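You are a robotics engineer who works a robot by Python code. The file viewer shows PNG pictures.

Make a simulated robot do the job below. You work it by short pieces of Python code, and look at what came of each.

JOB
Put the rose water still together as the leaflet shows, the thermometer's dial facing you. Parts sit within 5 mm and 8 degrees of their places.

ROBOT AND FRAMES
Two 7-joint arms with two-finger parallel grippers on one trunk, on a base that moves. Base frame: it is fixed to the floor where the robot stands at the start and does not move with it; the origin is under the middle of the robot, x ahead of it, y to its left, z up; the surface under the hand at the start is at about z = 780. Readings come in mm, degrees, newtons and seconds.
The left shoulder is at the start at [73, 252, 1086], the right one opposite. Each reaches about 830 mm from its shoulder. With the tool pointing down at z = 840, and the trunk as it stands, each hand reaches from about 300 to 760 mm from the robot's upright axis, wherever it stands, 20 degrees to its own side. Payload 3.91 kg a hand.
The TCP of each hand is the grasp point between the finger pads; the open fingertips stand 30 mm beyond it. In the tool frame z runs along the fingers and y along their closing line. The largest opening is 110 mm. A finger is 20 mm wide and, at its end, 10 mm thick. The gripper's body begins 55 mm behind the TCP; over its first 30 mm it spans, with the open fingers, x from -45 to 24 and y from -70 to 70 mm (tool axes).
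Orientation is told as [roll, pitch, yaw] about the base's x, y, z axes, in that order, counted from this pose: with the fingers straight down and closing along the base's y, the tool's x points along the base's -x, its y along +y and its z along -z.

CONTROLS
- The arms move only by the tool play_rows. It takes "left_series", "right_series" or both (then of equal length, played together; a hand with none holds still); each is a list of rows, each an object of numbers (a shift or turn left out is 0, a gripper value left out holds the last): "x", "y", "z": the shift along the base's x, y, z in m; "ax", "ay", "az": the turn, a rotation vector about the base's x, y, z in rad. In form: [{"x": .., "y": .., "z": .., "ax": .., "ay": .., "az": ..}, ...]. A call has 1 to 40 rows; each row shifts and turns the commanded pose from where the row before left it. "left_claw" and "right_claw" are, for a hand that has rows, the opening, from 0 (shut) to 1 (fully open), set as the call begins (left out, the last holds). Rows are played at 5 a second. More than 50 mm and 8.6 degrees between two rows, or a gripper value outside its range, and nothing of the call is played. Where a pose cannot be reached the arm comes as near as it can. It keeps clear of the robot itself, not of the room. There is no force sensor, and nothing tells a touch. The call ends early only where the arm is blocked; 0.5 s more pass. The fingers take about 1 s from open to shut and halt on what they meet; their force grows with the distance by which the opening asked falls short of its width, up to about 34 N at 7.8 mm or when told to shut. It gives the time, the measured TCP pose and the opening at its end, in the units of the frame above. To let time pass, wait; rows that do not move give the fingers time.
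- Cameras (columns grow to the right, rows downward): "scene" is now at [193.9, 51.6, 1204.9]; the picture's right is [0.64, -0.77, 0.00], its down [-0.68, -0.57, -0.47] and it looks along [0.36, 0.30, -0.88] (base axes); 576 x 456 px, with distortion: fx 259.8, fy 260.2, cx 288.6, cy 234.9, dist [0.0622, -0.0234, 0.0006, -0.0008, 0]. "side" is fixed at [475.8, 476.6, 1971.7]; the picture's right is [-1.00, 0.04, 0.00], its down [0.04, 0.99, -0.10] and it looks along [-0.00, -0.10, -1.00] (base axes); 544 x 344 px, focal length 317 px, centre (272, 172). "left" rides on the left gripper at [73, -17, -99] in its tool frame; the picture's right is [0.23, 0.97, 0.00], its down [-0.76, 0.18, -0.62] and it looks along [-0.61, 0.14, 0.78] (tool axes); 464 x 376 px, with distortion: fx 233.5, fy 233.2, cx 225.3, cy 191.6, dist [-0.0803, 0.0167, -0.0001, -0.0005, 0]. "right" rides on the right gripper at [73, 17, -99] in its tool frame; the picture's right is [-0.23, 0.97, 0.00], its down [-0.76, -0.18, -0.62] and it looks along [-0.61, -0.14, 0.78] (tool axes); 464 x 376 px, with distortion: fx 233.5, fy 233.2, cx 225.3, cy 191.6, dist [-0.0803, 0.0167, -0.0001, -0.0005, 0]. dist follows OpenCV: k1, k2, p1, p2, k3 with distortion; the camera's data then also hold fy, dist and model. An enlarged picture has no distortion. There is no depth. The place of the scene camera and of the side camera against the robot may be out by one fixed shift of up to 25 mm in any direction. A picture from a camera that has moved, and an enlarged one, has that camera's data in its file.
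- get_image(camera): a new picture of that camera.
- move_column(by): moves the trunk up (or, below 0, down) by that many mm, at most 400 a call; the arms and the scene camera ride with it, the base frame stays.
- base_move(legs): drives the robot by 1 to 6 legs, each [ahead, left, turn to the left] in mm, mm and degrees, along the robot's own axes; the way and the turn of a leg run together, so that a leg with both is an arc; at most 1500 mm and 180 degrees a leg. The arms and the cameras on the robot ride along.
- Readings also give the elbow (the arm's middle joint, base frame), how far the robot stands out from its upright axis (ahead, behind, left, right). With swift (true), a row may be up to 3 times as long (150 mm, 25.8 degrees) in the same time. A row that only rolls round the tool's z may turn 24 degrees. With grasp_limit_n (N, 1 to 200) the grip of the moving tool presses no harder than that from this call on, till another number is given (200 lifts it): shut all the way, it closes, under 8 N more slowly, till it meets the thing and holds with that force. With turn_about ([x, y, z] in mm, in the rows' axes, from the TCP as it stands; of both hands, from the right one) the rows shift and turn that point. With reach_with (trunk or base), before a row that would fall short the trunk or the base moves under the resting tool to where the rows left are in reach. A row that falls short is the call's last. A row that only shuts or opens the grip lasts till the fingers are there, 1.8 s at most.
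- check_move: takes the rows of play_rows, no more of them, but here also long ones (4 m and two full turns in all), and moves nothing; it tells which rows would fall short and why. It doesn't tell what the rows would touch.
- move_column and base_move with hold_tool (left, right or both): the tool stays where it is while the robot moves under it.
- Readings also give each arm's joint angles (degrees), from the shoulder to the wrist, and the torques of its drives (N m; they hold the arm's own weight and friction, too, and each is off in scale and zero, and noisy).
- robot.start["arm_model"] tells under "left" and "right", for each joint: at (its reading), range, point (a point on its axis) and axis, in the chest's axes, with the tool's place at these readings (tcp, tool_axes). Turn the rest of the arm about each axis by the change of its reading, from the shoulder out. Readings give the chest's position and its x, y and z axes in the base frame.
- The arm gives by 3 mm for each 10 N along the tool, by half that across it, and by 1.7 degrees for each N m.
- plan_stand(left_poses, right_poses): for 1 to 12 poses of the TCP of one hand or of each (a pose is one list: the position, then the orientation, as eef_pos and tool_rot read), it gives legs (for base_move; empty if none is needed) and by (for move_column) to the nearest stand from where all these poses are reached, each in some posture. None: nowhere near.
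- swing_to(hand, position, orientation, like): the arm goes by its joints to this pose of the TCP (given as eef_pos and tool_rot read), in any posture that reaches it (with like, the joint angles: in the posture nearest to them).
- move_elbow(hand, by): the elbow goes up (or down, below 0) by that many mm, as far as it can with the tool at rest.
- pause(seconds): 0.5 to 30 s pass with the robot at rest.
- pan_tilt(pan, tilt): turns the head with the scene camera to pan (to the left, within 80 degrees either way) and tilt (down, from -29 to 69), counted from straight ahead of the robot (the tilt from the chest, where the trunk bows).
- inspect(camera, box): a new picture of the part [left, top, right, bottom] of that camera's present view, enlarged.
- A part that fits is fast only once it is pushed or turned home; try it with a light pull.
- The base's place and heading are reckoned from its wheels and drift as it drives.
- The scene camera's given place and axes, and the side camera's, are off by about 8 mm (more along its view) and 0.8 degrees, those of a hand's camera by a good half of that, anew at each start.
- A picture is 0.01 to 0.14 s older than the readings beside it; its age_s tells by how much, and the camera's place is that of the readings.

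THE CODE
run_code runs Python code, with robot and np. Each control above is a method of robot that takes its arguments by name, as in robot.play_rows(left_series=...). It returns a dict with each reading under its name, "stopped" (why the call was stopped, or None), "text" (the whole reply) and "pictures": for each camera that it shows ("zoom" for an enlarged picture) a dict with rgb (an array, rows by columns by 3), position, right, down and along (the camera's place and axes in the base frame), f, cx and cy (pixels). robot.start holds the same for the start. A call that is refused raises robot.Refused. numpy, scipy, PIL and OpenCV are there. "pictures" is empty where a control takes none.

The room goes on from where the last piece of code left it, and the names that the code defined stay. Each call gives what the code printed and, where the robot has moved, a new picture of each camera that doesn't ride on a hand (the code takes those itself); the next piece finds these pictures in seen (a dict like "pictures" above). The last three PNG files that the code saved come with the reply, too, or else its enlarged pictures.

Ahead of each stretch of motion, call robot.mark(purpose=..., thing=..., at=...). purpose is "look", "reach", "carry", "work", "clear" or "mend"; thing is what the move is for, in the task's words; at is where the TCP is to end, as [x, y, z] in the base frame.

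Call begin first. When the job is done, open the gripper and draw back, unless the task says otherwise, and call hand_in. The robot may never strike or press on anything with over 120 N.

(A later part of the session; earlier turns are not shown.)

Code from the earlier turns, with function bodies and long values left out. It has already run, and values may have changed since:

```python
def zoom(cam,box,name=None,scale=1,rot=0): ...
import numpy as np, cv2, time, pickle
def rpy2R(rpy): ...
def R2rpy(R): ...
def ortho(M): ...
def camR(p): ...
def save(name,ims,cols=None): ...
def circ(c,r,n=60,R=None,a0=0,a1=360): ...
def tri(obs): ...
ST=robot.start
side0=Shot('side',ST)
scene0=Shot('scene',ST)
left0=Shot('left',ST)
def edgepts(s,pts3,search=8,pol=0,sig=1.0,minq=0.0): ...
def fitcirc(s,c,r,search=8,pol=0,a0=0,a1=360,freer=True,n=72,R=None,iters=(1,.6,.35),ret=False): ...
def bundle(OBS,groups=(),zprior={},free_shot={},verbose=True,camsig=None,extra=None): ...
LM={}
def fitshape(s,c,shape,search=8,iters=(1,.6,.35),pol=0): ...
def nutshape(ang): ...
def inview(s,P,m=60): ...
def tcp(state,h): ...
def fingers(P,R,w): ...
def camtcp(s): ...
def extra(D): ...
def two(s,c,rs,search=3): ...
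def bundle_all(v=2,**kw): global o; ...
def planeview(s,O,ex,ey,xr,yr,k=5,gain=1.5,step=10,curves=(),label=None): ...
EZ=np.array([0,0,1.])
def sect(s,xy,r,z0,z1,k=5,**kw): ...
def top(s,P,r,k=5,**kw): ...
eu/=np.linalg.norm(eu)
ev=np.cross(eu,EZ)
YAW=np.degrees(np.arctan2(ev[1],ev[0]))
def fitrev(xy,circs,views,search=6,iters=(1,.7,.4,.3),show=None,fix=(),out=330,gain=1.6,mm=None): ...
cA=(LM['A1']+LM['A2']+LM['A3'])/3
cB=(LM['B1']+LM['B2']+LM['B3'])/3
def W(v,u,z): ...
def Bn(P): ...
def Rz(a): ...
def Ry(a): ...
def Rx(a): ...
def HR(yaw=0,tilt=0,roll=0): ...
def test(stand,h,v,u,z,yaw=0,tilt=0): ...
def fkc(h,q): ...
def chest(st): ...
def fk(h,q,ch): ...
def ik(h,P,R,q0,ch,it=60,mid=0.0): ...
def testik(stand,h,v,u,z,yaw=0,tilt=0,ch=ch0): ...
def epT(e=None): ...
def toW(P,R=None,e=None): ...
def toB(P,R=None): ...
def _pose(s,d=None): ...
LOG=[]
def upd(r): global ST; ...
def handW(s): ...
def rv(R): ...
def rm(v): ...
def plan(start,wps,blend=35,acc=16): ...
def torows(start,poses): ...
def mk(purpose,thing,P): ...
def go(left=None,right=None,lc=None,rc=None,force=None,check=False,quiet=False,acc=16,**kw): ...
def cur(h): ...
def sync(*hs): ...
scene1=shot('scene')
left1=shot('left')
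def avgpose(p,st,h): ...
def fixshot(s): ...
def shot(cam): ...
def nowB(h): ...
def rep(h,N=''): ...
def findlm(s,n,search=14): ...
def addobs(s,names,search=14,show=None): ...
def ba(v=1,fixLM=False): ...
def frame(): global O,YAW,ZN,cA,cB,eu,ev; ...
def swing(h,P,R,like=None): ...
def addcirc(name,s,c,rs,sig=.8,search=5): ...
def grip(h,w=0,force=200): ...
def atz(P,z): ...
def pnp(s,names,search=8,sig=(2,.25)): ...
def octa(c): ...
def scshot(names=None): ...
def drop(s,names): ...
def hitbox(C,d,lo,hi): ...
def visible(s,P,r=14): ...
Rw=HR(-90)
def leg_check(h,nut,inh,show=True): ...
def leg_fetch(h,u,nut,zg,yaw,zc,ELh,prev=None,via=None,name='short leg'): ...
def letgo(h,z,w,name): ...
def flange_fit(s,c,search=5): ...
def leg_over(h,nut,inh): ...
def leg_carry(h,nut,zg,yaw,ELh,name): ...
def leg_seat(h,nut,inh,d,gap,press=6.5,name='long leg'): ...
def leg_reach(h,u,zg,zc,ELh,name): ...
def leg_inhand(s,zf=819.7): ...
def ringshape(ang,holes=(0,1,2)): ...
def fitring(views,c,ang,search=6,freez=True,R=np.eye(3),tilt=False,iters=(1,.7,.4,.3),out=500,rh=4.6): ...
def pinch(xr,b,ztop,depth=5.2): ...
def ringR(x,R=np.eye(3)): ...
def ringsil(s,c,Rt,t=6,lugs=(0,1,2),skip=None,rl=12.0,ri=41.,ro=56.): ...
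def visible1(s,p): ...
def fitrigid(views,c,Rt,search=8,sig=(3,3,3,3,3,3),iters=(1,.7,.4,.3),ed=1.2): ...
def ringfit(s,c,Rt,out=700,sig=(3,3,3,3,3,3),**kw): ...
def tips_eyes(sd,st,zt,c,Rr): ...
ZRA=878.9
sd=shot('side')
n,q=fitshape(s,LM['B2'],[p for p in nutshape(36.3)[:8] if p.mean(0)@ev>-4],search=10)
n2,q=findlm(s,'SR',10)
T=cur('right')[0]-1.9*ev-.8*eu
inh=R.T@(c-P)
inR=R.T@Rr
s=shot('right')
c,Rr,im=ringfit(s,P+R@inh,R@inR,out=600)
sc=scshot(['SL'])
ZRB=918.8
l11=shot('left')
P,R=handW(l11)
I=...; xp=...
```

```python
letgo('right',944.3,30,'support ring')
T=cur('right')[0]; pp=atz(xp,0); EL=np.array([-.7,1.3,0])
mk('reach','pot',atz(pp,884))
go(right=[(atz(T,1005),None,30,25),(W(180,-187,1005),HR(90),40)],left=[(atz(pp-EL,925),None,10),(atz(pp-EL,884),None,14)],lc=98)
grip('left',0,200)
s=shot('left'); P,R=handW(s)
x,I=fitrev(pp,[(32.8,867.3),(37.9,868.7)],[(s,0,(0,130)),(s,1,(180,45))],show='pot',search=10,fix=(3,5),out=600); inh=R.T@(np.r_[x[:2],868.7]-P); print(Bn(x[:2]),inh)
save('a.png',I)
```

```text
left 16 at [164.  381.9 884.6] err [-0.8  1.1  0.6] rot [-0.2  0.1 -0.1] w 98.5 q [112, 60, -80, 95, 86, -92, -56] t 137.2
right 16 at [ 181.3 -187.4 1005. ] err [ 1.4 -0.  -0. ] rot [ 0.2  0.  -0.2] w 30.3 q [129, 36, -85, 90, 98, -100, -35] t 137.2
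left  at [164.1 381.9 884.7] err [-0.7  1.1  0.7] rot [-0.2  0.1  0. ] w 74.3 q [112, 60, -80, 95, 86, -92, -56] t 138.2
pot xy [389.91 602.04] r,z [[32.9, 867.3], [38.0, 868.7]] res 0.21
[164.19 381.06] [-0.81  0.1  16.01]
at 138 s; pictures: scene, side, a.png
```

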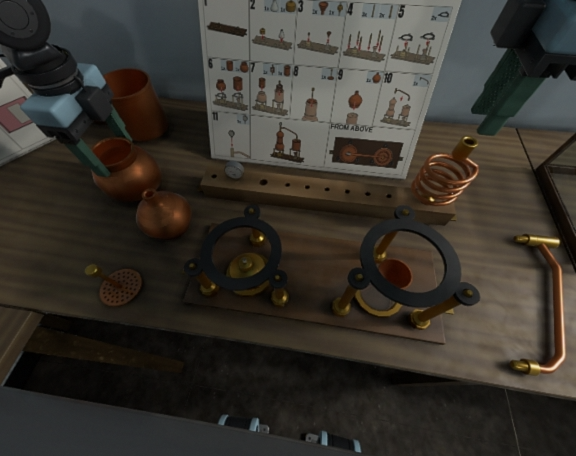

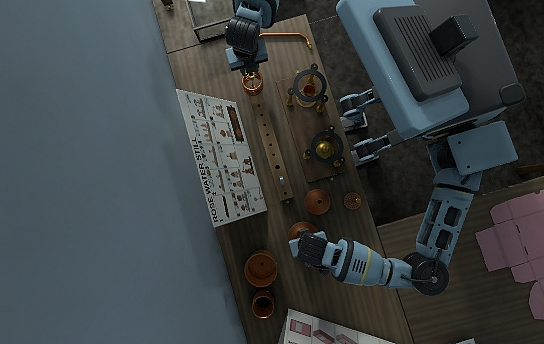

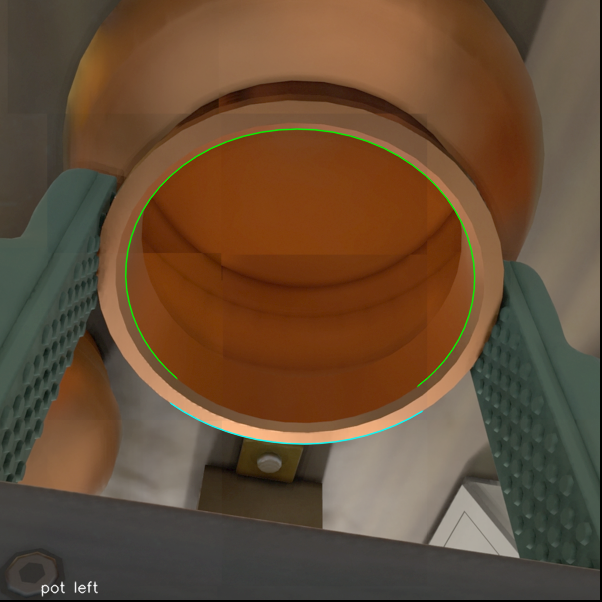

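```python
T=cur('left')[0]; tg=atz(cA,0)-atz(Rw@inh,0)-EL
mk('carry','pot',atz(tg,979))
go(left=[(atz(T,905),None,14,0),(atz(T,1018),None,35,45),(atz(tg,1018),None,40,18),(atz(tg,997),None,16)])
s=shot('left'); P,R=handW(s); c=P+R@inh
x,I=fitrev(c,[(32.9,c[2]-1.4),(38,c[2])],[(s,0,(0,130)),(s,1,(180,45))],show='pot',search=10,fix=(2,4),out=600,mm=170); print(Bn(x[:2]),c[2])
sc=scshot(['SR'])
save('a.png',[s.look(atz(cA,900),230,out=700,gain=1.7,grid=False,curves=[circ(atz(cA,ZRA),56)]+[circ(atz(LM[k],ZRA),12) for k in ('A1','A2','A3')]),sc.look(atz(cA,900),200,out=700,gain=1.9,grid=False,curves=[circ(atz(cA,ZRA),56),circ(atz(c,c[2]-60),56.3)])])
```

```text
left 16 at [  0.3 105.4 997.4] err [-0.2  1.   0.4] rot [ 0.   0.2 -0. ] w 0.0 q [131, 32, -81, 125, 105, -97, 4] t 141.9
pot xy [298.34 293.67] r,z [[32.9, 980.1], [38.0, 981.4]] res 0.71
[  0.28 104.28] 981.4010832270595
pnp scene ['SR'] [-0.15  1.13 -0.57  0.1   0.03  0.03] maxres 0.0
at 142 s; pictures: scene, side, a.png
```

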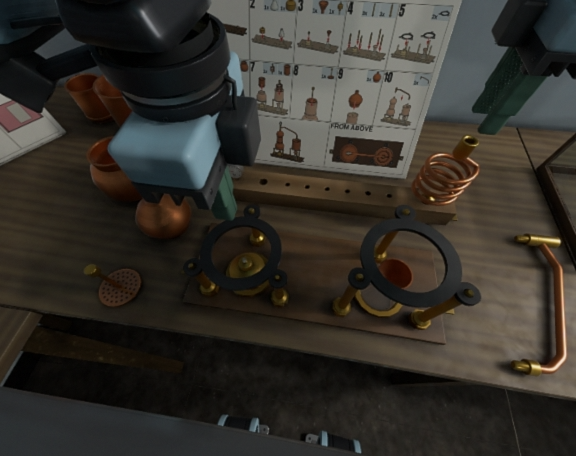

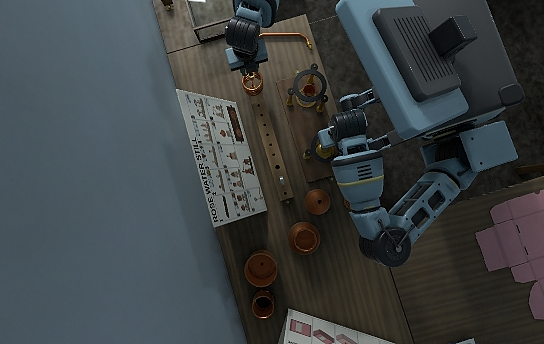

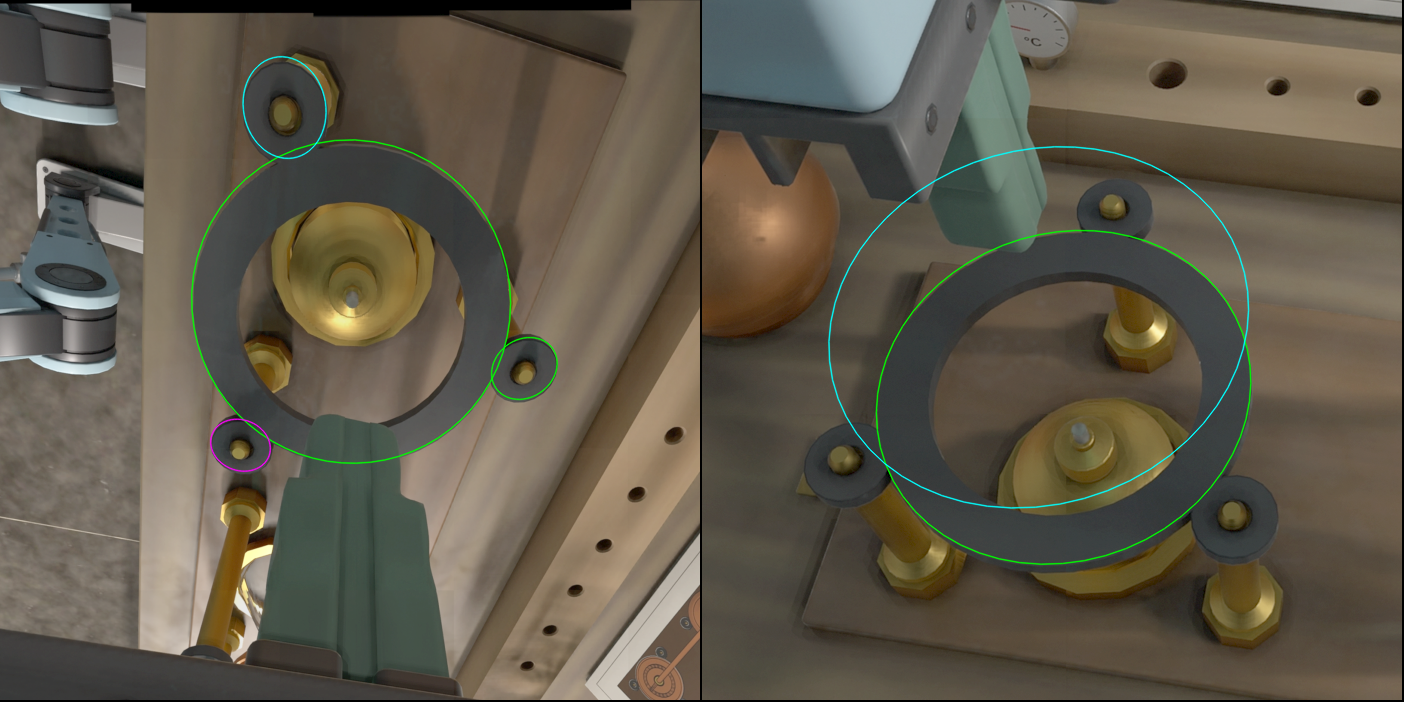

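```python
sd=shot('side')
x,I=fitrev(pp,[(37.9,868.7),(32.8,867.3)],[(sd,0,None),(sd,1,None)],show='pot',search=6,fix=(3,5),out=500); print(Bn(x[:2]))
x0,I0=fitrev(pp,[(37.9,868.7),(32.8,867.3)],[(side0,0,None),(side0,1,None)],show='pot',search=6,fix=(3,5),out=500); print(Bn(x0[:2]))
save('a.png',I+I0)
save('b.png',[sect(scene0,pp,45,820,895,9,gain=2),sect(left0,pp,45,820,905,8,gain=2)])
for st in LOG[-4:]: print(st['time_s'],st['left_grip_width'],st['left_joint torques'])
```

```text
pot xy [388.86 603.53] r,z [[38.0, 868.7], [32.9, 867.3]] res 0.10
[163.54 382.76]
pot xy [389.43 602.98] r,z [[38.0, 868.7], [32.9, 867.3]] res 0.10
[163.95 382.1 ]
133.6 38.0 [15.4, 0.67, 7.67, -0.2, -0.03, 0.04, -0.07]
137.2 98.5 [15.3, 1.9, 7.86, 0.32, 0.02, 0.06, -0.04]
138.2 74.3 [15.16, 1.98, 7.91, 0.17, 0.02, 0.01, -0.05]
141.9 0.0 [14.19, 0.69, 6.91, -2.12, -0.08, 0.1, -0.11]
at 142 s; pictures: a.png, b.png
```

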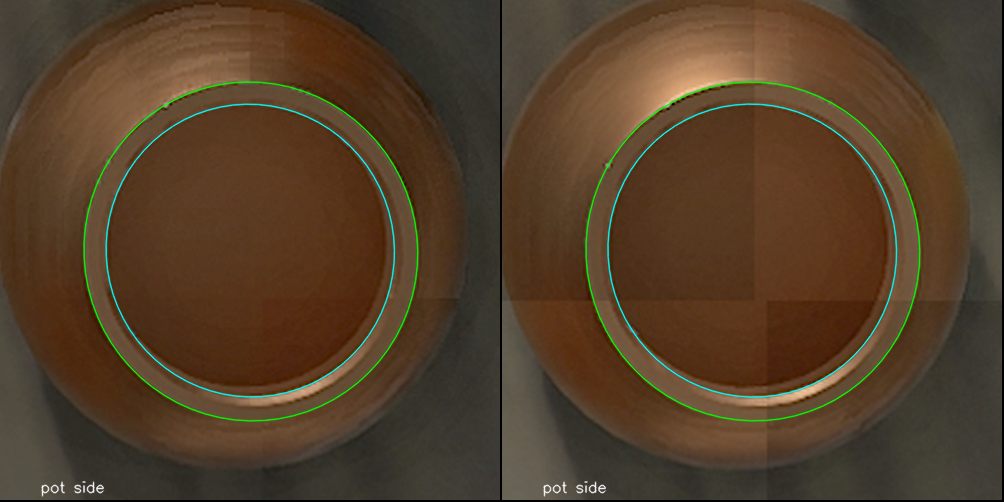

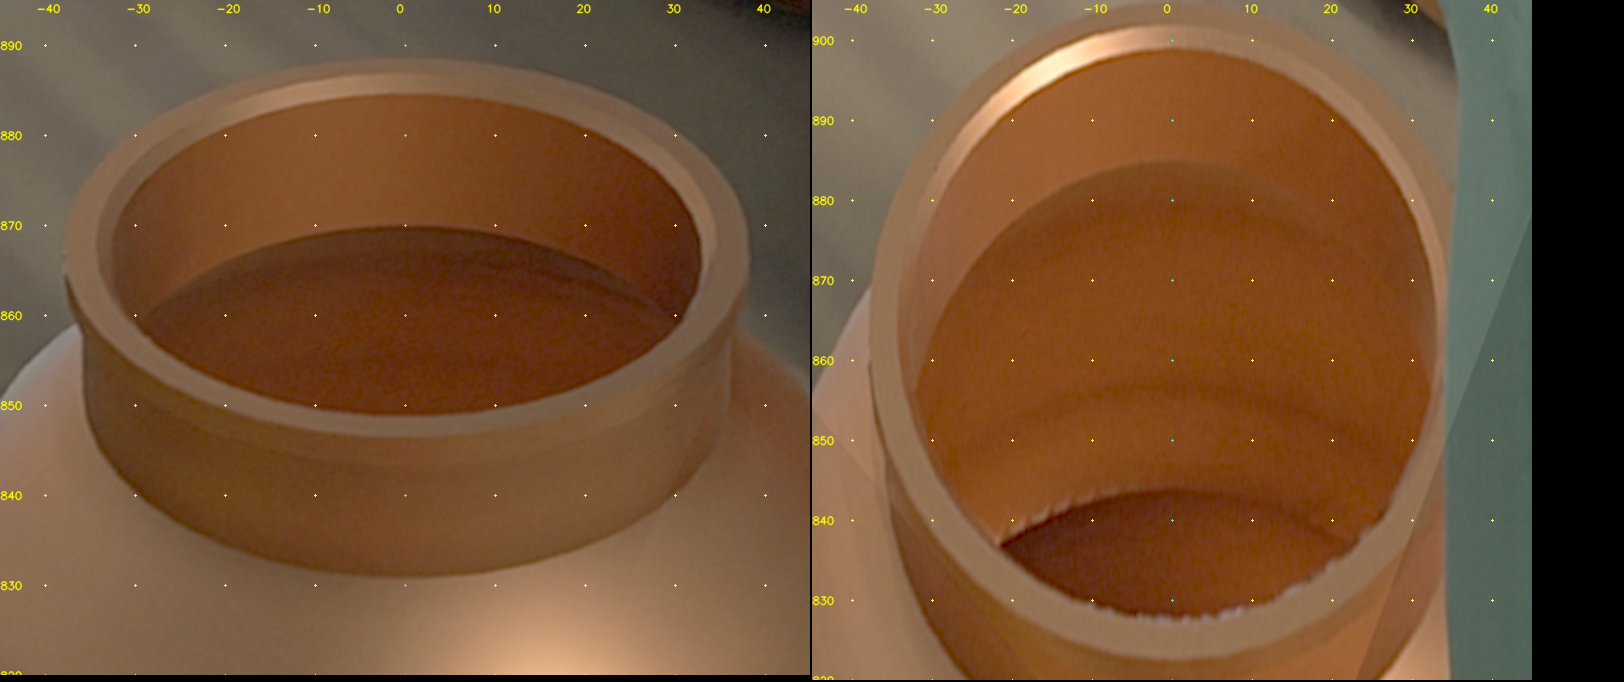

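```python
pp=W(163.7,382.2,0); mk('mend','pot',atz(pp,883))
go(left=[(atz(pp-EL,965),None,48,35),(atz(pp-EL,883),None,20)],lc=96)
t0=np.array(ST['left_joint torques'])
grip('left',0,200)
s=shot('left'); P,R=handW(s)
x,I=fitrev(pp,[(32.8,867.3),(37.9,868.7)],[(s,0,(0,130)),(s,1,(180,45))],show='pot',search=10,fix=(3,5),out=500); inh=R.T@(np.r_[x[:2],868.7]-P); print(Bn(x[:2]),inh)
T=cur('left')[0]
go(left=[(atz(T,891),None,3)]); print(t0,ST['left_joint torques'])
s2=shot('left'); P2,R2=handW(s2); c=P2+R2@inh
x2,I2=fitrev(c,[(32.9,c[2]-1.4),(38,c[2])],[(s2,0,(0,130)),(s2,1,(180,45))],show='pot',search=10,fix=(2,4),out=500); print(Bn(x2[:2]),c[2])
save('a.png',I+I2)
```

```text
left 13 at [165.  381.6 883.8] err [0.7 1.1 0.8] rot [ 0.   0.1 -0.1] w 95.6 q [116, 60, -86, 94, 88, -90, -56] t 144.9
left  at [164.7 381.8 883.9] err [0.4 1.1 0.9] rot [ 0.   0.1 -0.1] w 74.7 q [116, 60, -86, 95, 88, -90, -56] t 146.0
pot xy [390.34 602.87] r,z [[32.9, 867.3], [38.0, 868.7]] res 0.21
[164.81 381.76] [-0.    0.11 15.18]
left 3 at [164.8 382.8 892.3] err [0.2 2.2 1.3] rot [ 0.   0.2 -0.2] w 74.7 q [116, 60, -86, 95, 88, -91, -56] t 147.1
[15.23  1.9   8.07  0.22 -0.04  0.06 -0.05] [16.76, 1.26, 8.95, -0.01, 0.06, -0.06, -0.05]
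pot xy [390.09 603.99] r,z [[32.9, 875.9], [38.0, 877.2]] res 0.21
[164.84 382.91] 877.1431403123948
at 147 s; pictures: scene, side, a.png
```

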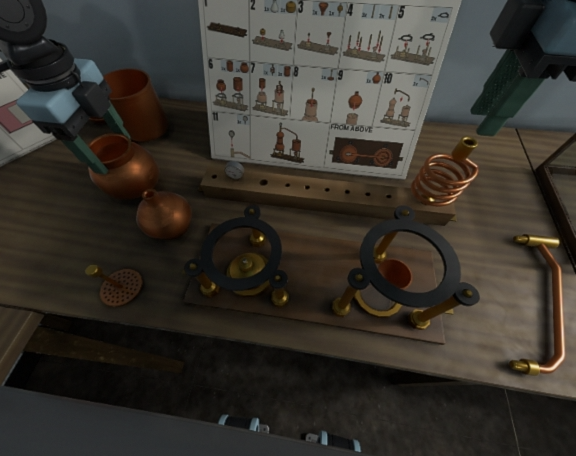

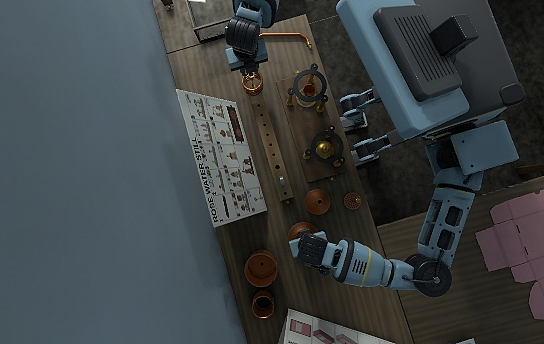

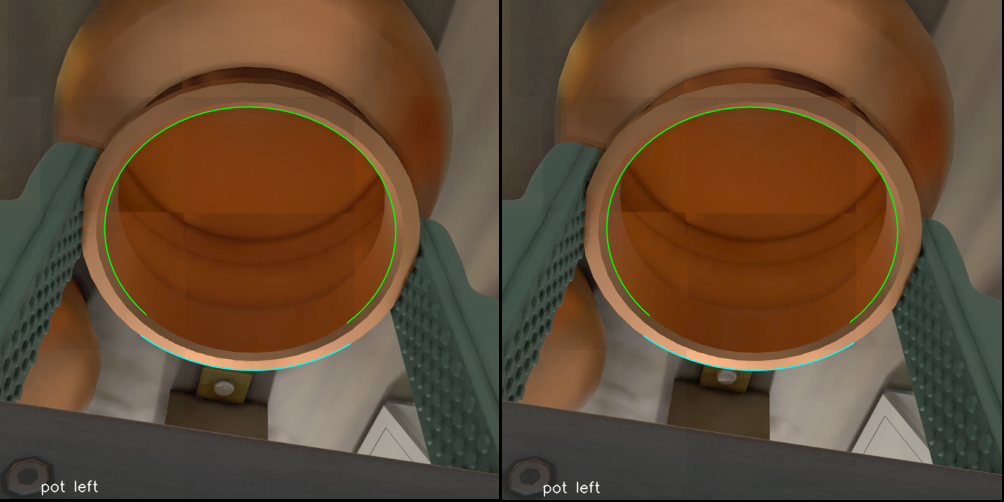

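```python
tg=atz(cA,0)-atz(Rw@inh,0)-EL
mk('carry','pot',atz(tg,979))
go(left=[(atz(T,925),None,7)],acc=5); print(ST['left_joint torques'])
s2=shot('left'); P2,R2=handW(s2); c=P2+R2@inh
x2,I2=fitrev(c,[(32.9,c[2]-1.4),(38,c[2])],[(s2,0,(0,130)),(s2,1,(180,45))],show='pot',search=10,fix=(2,4),out=500); print(Bn(x2[:2]),c[2],R2.T@(np.r_[x2[:2],x2[5]]-P2))
save('a.png',I2)
```

```text
left 6 at [164.9 382.8 925.9] err [0.4 2.2 0.9] rot [ 0.   0.1 -0.2] w 74.7 q [119, 60, -84, 94, 90, -95, -56] t 148.6
[16.83, 0.96, 8.86, -0.41, -0.03, 0.06, -0.07]
pot xy [390.25 604.03] r,z [[32.9, 909.4], [38.0, 910.8]] res 0.20
[165.   382.91] 910.7345178245165 [ 0.08  0.1  15.08]
at 149 s; pictures: scene, side, a.png
```

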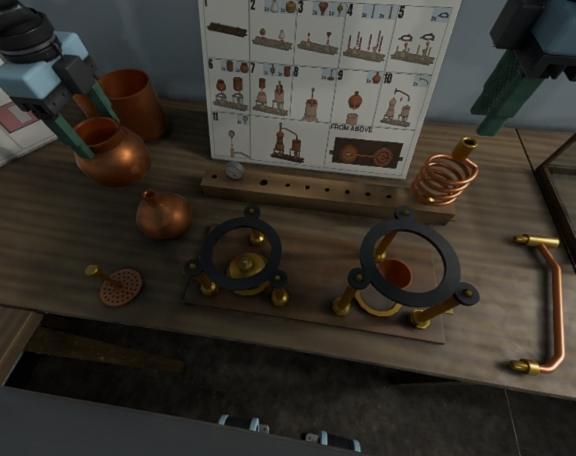

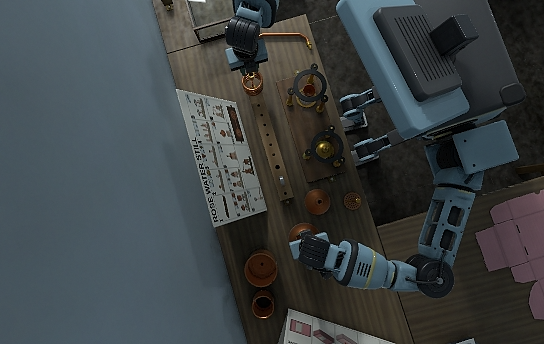

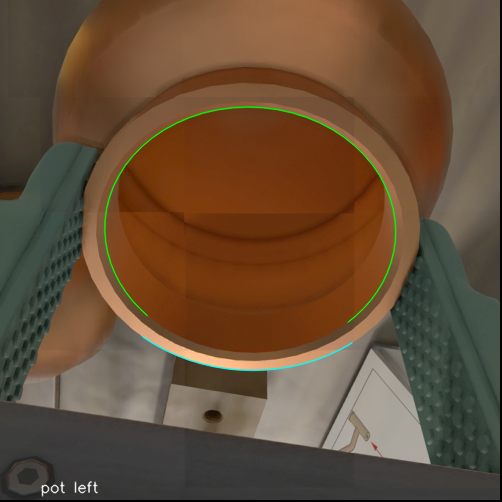

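```python
go(left=[(atz(T,1016),None,22,35),(atz(tg,1016),None,30,16),(atz(tg,996),None,12)],acc=7)
s=shot('left'); P,R=handW(s); c=P+R@inh
x,I=fitrev(c,[(32.9,c[2]-1.4),(38,c[2])],[(s,0,(0,130)),(s,1,(180,45))],show='pot',search=10,fix=(2,4),out=600,mm=170); print(Bn(x[:2]),c[2],R.T@(np.r_[x[:2],x[5]]-P))
sc=scshot(['SR'])
save('a.png',[s.look(atz(cA,900),230,out=700,gain=1.7,grid=False,curves=[circ(atz(cA,ZRA),56)]+[circ(atz(LM[k],ZRA),12) for k in ('A1','A2','A3')]),sc.look(atz(cA,900),200,out=700,gain=1.9,grid=False,curves=[circ(atz(cA,ZRA),56),circ(atz(c,c[2]-60),56.3)])])
```

```text
left 19 at [  0.5 105.3 996. ] err [-0.2  1.7  0. ] rot [ 0.   0.2 -0.2] w 74.7 q [131, 32, -82, 125, 105, -96, 4] t 152.9
pot xy [298.3  294.83] r,z [[32.9, 979.6], [38.0, 981.0]] res 0.20
[  0.53 105.41] 980.8525497623073 [ 0.06  0.08 15.08]
pnp scene ['SR'] [ 0.86  1.02 -0.03  0.07 -0.06  0.06] maxres 0.0
at 153 s; pictures: scene, side, a.png
```

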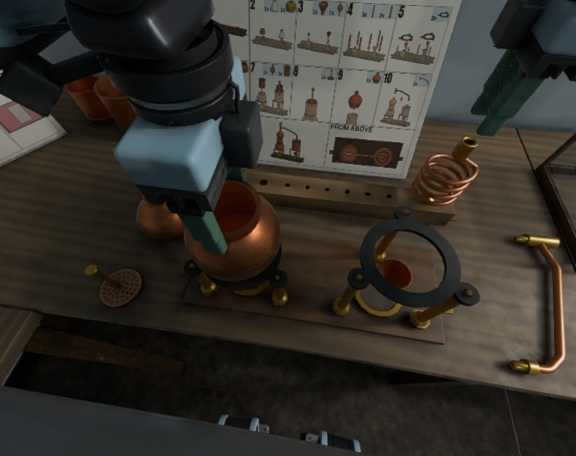

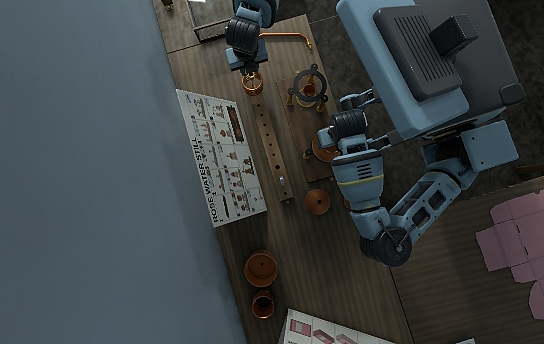

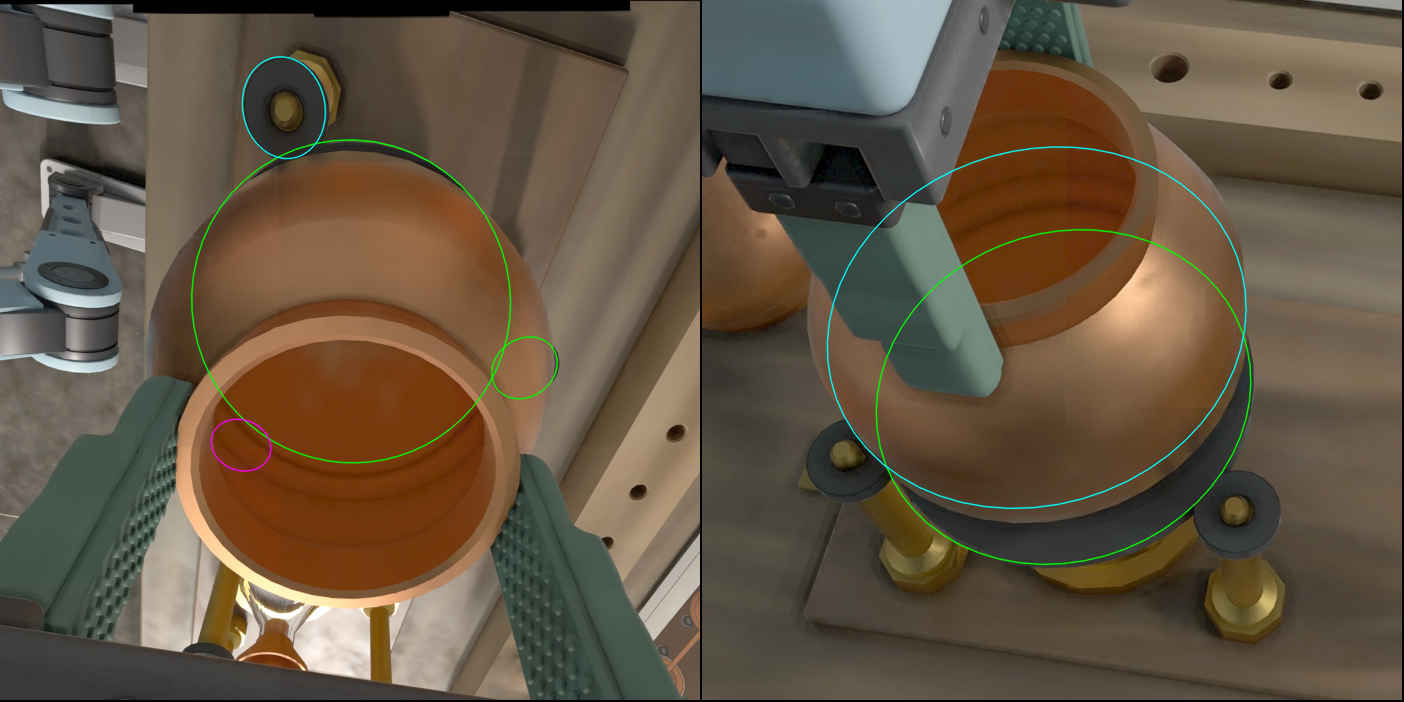

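```python
e,q=fitshape(s,atz(LM['A1'],ZRA),[circ([0,0,0],12,48,a0=YAW+120-120,a1=YAW+120+120)],search=8); print(Bn(e)-Bn(LM['A1']),q)
d=np.r_[cA[:2]+(e-LM['A1'])[:2]*.7-x[:2],0]; print(d)
T=cur('left')[0]+d; t0=ST['left_joint torques']
go(left=[(atz(T,990),None,5,2),(atz(T,975.5),None,4)]); print(t0,ST['left_joint torques'])
s=shot('left'); P,R=handW(s); c=P+R@inh
x,I=fitrev(c,[(32.9,c[2]-1.4),(38,c[2])],[(s,0,(0,130)),(s,1,(180,45))],show='pot',search=10,fix=(2,4),out=500,mm=170); print(Bn(x[:2]),c[2],R.T@(np.r_[x[:2],x[5]]-P))
sc=scshot(['SR'])
save('a.png',I+[sc.look(atz(cA,900),200,out=500,gain=1.9,grid=False)])
```

```text
[ 0.56  0.08 78.  ] 1.1356863204854677
[-0.05 -0.36  0.  ]
left 5 at [  0.5 104.6 976.1] err [0.1 1.4 0.6] rot [ 0.   0.2 -0.1] w 74.7 q [129, 32, -84, 126, 102, -95, 4] t 154.1
[15.76, 0.64, 7.9, -2.8, 0.1, -0.09, -0.06] [15.31, 0.83, 7.91, -1.71, -0.02, 0.02, -0.03]
pot xy [298.51 294.15] r,z [[32.9, 959.7], [38.0, 961.0]] res 0.20
[  0.57 104.7 ] 960.9554240051659 [ 0.05  0.08 15.15]
pnp scene ['SR'] [ 0.21  1.11 -0.38  0.09 -0.    0.05] maxres 0.0
at 154 s; pictures: scene, side, a.png
```

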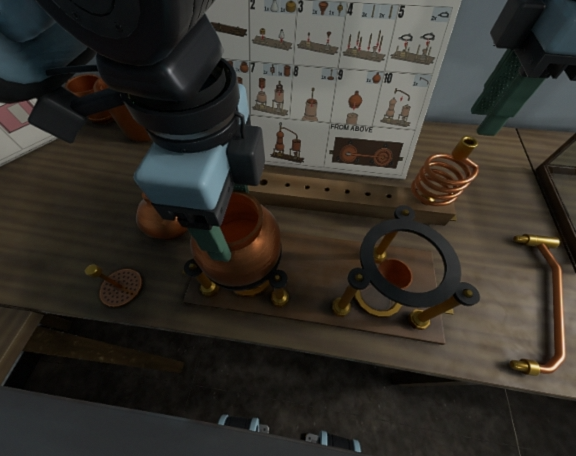

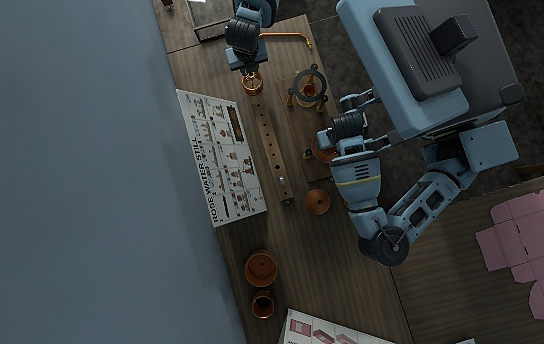

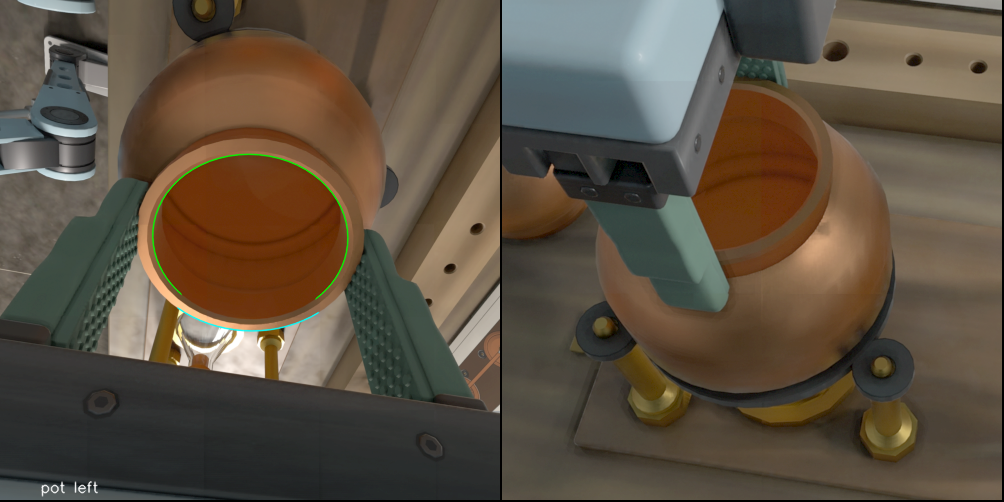

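```python
go(left=[(atz(T,971.5),None,2.5)]); print(ST['left_joint torques'])
s=shot('left'); P,R=handW(s); c=P+R@inh
x,I=fitrev(c,[(32.9,c[2]-1.4),(38,c[2])],[(s,0,(0,130)),(s,1,(180,45))],show='pot',search=10,fix=(2,4),out=300,mm=170); print(Bn(x[:2]),c[2],R.T@(np.r_[x[:2],x[5]]-P))
save('a.png',I)
```

```text
left 2 at [  0.6 104.6 975.8] err [0.2 1.4 4.3] rot [-0.   0.2 -0.2] w 74.7 q [129, 32, -84, 126, 102, -95, 4] t 154.8
[11.65, -0.36, 5.25, -1.47, -0.19, 0.12, -0.04]
pot xy [298.59 294.15] r,z [[32.9, 959.4], [38.0, 960.7]] res 0.24
[  0.65 104.68] 960.6186974029204 [ 0.06  0.08 15.12]
at 155 s; pictures: scene, side, a.png
```

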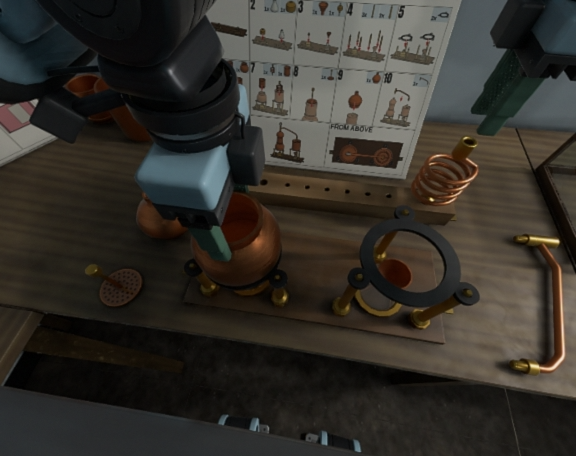

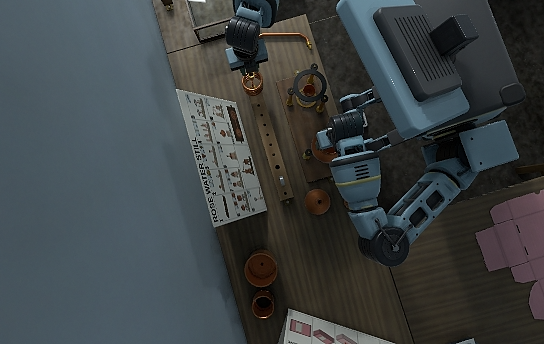

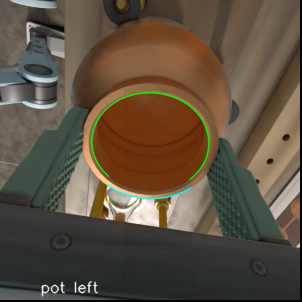

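```python
ZPOT=960.7
cb=atz(LM['bucket'],0); print(Bn(LM['bucket']))
def dirb(b): return np.cos(np.radians(b))*ev+np.sin(np.radians(b))*eu
Pg=atz(cb+51.6*dirb(195),858); Rg=HR(-75)
T=cur('left')[0]; Pp=atz(cB+51.6*dirb(150),991)
r=go(left=[(atz(T,1015),None,30,25),(W(150,330,1000),Rg,48,60),(atz(Pg,950),None,40,20),(Pg,None,25,0),(atz(Pg,960),None,25,40),(W(220,370,1055),None,30,50),(atz(Pp,1055),HR(-120),35,20),(Pp,None,20)],check=True)
assert 'every row' in r['text']
letgo('left',975.3,94,'pot')
T=cur('left')[0]; mk('reach','cooling bucket',Pg)
go(left=[(atz(T,1015),None,30,25),(W(150,330,1000),Rg,48,60),(atz(Pg-EL,965),None,40,20),(atz(Pg-EL,935),None,20)])
s=shot('left'); P,R=handW(s); l12=s
x,I=fitrev(cb,[(54.1,888.3),(50,888.3)],[(s,0,(180,70)),(s,1,(0,100)),(side0,0,None),(side0,1,None),(scene0,0,(180,110)),(scene0,1,None)],show='bucket',search=10,out=400); print(Bn(x[:2]))
save('a.png',I); save('b.png',s.crop((1620,1000),3000,1700,out=1100,gain=1.6))
```

```text
[331.95 430.55 888.87]
43 rows; every row is in reach
left 15 at [283.9 417.5 936. ] err [0.9 2.  1. ] rot [-0.2  0.1 -0.3] w 94.5 q [123, 40, -86, 51, 88, -96, -64] t 158.9
bucket xy [540.58 690.71] r,z [[54.0, 888.9], [49.7, 889.0]] res 0.18
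[331.92 430.38]
at 159 s; pictures: scene, side, a.png, b.png
```

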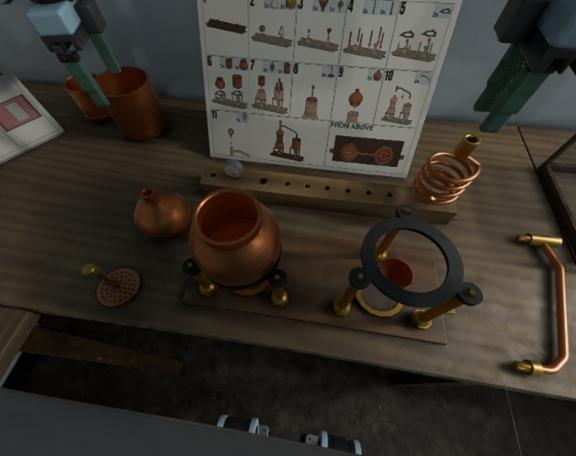

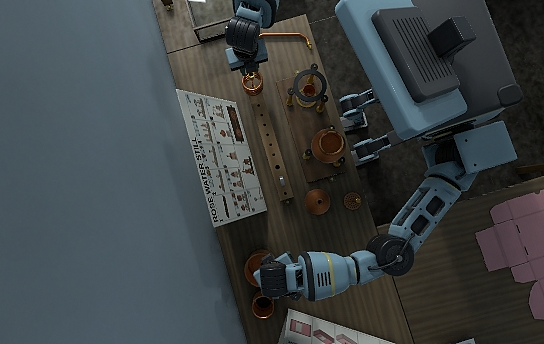

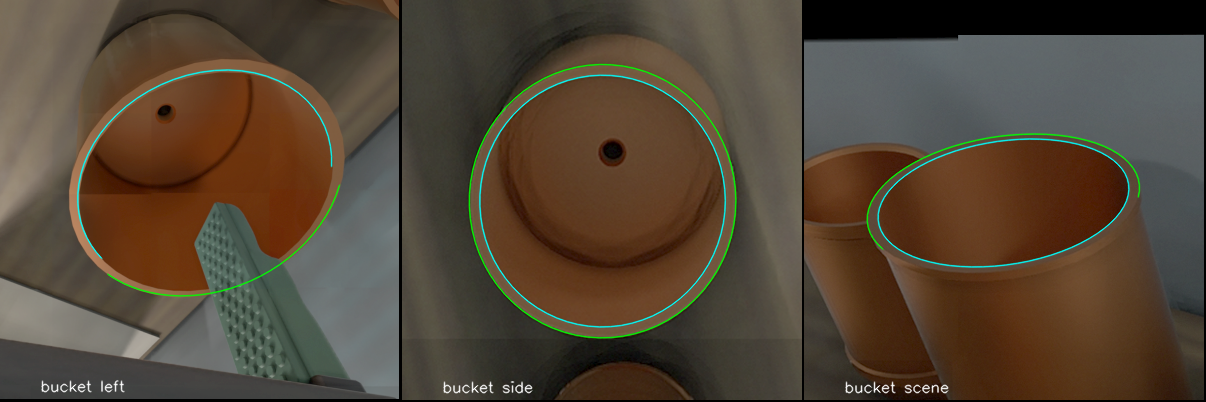

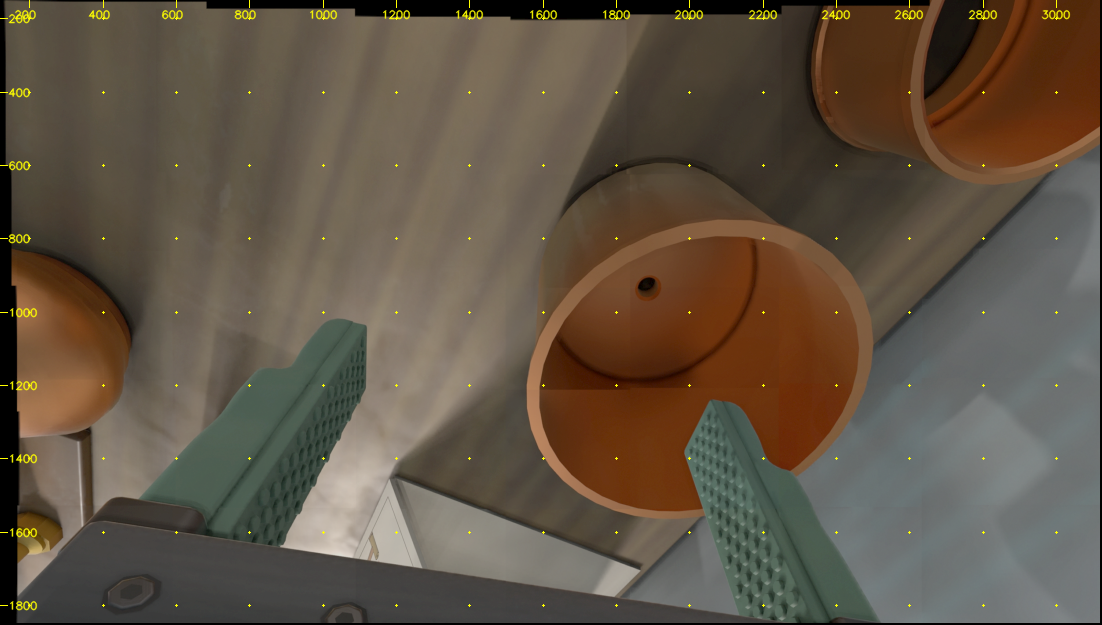

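```python
cb=atz(x,0); e=P-cur('left')[0]; e[2]=0; Pg=atz(cb+51.6*dirb(195),858)
xh,_=fitrev(cb,[(5.6,789)],[(l12,0,None),(side0,0,None)],show='hole',search=6); print(Bn(xh[:2]))
go(left=[(Pg-.8*e,None,16)],lc=34)
t0=ST['left_joint torques']
grip('left',0,200)
T=cur('left')[0]
go(left=[(atz(T,870),None,4)],acc=5); print(t0,ST['left_joint torques'])
s=shot('left'); P,R=handW(s)
def freeparts(s,c,Rt,circs,n=120):
    out=[]
    for r,z,*arc in circs:
        q=circ([0,0,z],r,n); ok=np.array([visible1(s,c+Rt@p) for p in q])
        if arc:
            C=Rt.T@(s.pose()[0]-c); a=np.degrees(np.arctan2(q[:,1],q[:,0])-np.arctan2(C[1],C[0]))-arc[0]; ok&=np.abs((a+180)%360-180)<arc[1]
        i0=0
        for i in range(1,n+1):
            if i==n or ok[i]!=ok[i0]:
                if ok[i0] and i-i0>=4: out.append(q[i0:i])
                i0=i
    return out
def bodyfit(shots,c,Rt,circs,out=500,mm=170,sig=(3,3,3,3,3,.01),search=10,name=''):
    for k in range(2):
        V=[(s_,freeparts(s_,c,Rt,cs)) for s_,cs in zip(shots,circs)]; c,Rt,q=fitrigid(V,c,Rt,search=search if k==0 else 4,sig=sig)
    print(name,Bn(c),'axis lean v,u (deg)',np.degrees([Rt[:,2]@ev,Rt[:,2]@eu]).round(2),'res %.2f'%q)
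    return c,Rt,[s_.look(c,mm,out=out,gain=1.7,grid=False,curves=[c+p@Rt.T for p in ps]) for s_,ps in V]
BK=[(54,0,180,80),(49.75,0)]
c,Rb,I=bodyfit([s],atz(cb,889+P[2]-858.5),np.eye(3),[BK],name='bucket',out=700)
print('in hand',R.T@(c-P)); save('a.png',I)
```

```text
hole xy [540.55 690.54] r,z [[5.6, 792.3]] res 0.27
[331.84 430.22]
left 6 at [282.  416.7 858. ] err [ 0.7  1.3 -0. ] rot [-0.1  0.   0.2] w 34.6 q [116, 40, -87, 52, 87, -87, -63] t 160.5
left  at [282.1 416.8 858. ] err [0.8 1.4 0. ] rot [-0.1 -0.1  0.2] w 3.1 q [116, 40, -87, 52, 87, -87, -63] t 161.0
left 3 at [281.7 416.7 870.3] err [0.4 1.2 0.3] rot [-0.3  0.3  0.2] w 3.1 q [116, 40, -86, 52, 87, -89, -63] t 162.0
[19.58, 0.68, 6.24, -0.07, -0.09, 0.12, 0.0] [22.06, 0.58, 6.61, -0.07, -0.07, 0.12, -0.06]
bucket [331.49 430.17 899.93] axis lean v,u (deg) [-0.18 -1.57] res 0.45
in hand [ -0.14  51.38 -30.01]
at 162 s; pictures: scene, side, a.png
```

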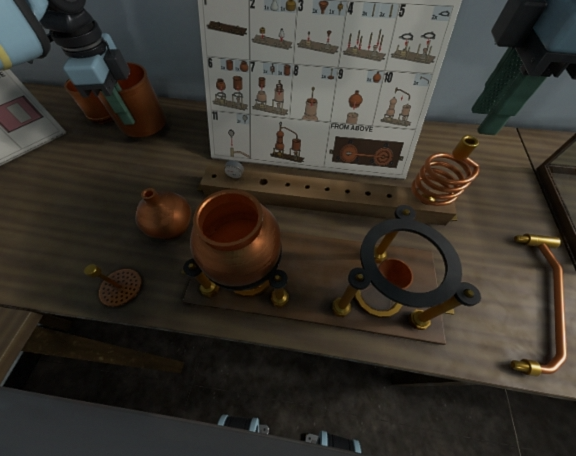

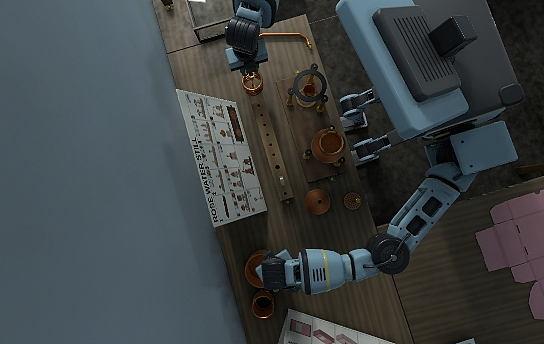

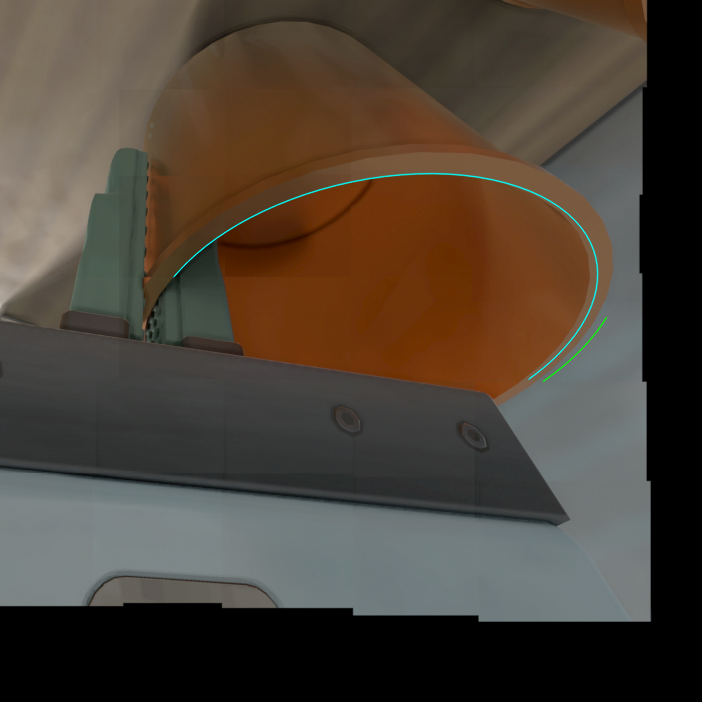

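```python
BK=[(54,0,180,80),(49.75,0),(52,-102,0,55)]
res_=[]
for tl in (1,2,3,4):
    Rt0=rm(np.radians(tl)*np.cross(EZ,-dirb(195))); piv=P+R@[0,0,-31]
    c1,R1,I=bodyfit([s],piv+Rt0@(-51.4*dirb(195)),Rt0,[BK],name='bucket',out=500,mm=200,search=12); res_.append((c1,R1,I[0]))
save('a.png',[r_[2] for r_ in res_[1:3]])
```

```text
bucket [331.48 429.54 900.11] axis lean v,u (deg) [0.25 0.34] res 0.56
bucket [329.94 429.7  901.55] axis lean v,u (deg) [0.97 0.49] res 0.42
bucket [330.69 429.07 899.42] axis lean v,u (deg) [1.91 0.36] res 0.37
bucket [331.52 429.99 897.53] axis lean v,u (deg) [3.58 1.22] res 0.44
at 162 s; pictures: a.png
```

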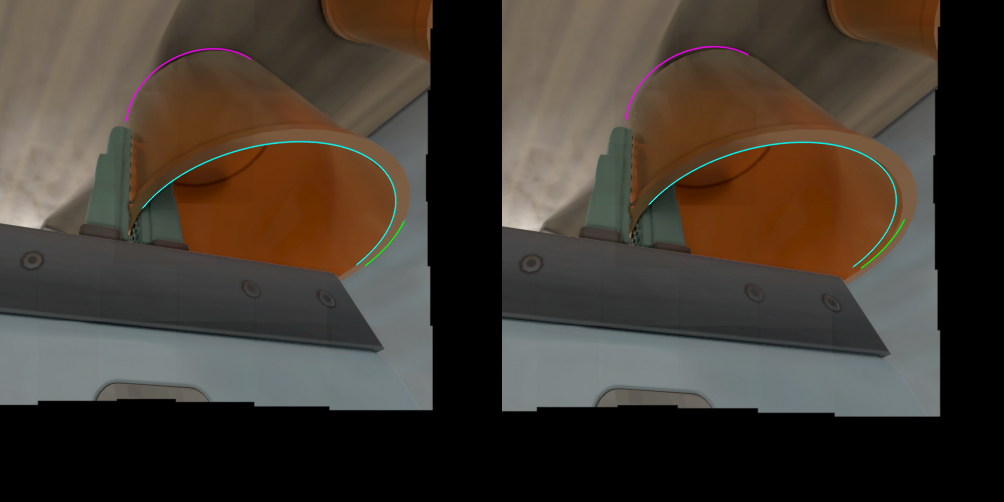

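```python
inh=np.array([-.2,51.3,-30.6]); Rp=HR(-120); tg=atz(cB,0)-atz(Rp@inh,0)-EL
T=cur('left')[0]; mk('carry','cooling bucket',atz(tg,991))
go(left=[(atz(T,960),None,22,40),(W(220,370,1055),None,30,50),(atz(tg,1055),Rp,35,25),(atz(tg,1009),None,14)],acc=8)
s=shot('left'); P,R=handW(s); c=P+R@inh
sc=scshot(['SL']); sd=shot('side'); sr=shot('right')
cv_=[circ(c,54),circ(c,49.75),circ(c-[0,0,102],52),circ(atz(cB,ZRB),56)]
save('a.png',[s.look(c-[0,0,70],230,out=600,gain=1.7,grid=False,curves=cv_),sc.look(c-[0,0,70],240,out=600,gain=1.9,grid=False,curves=cv_),sd.look(c-[0,0,70],230,out=600,gain=1.9,grid=False,curves=cv_),sr.look(c-[0,0,90],230,out=600,gain=1.9,grid=False,curves=cv_)],2)
```

```text
left 29 at [ -43.   -79.2 1008.5] err [ 0.6  1.6 -0.5] rot [0.2 0.1 0. ] w 3.1 q [138, -1, -84, 105, 108, -91, -13] t 168.2
pnp scene ['SL'] [-1.93  2.01  0.6   0.17  0.12  0.11] maxres 0.1
at 168 s; pictures: scene, side, a.png
```

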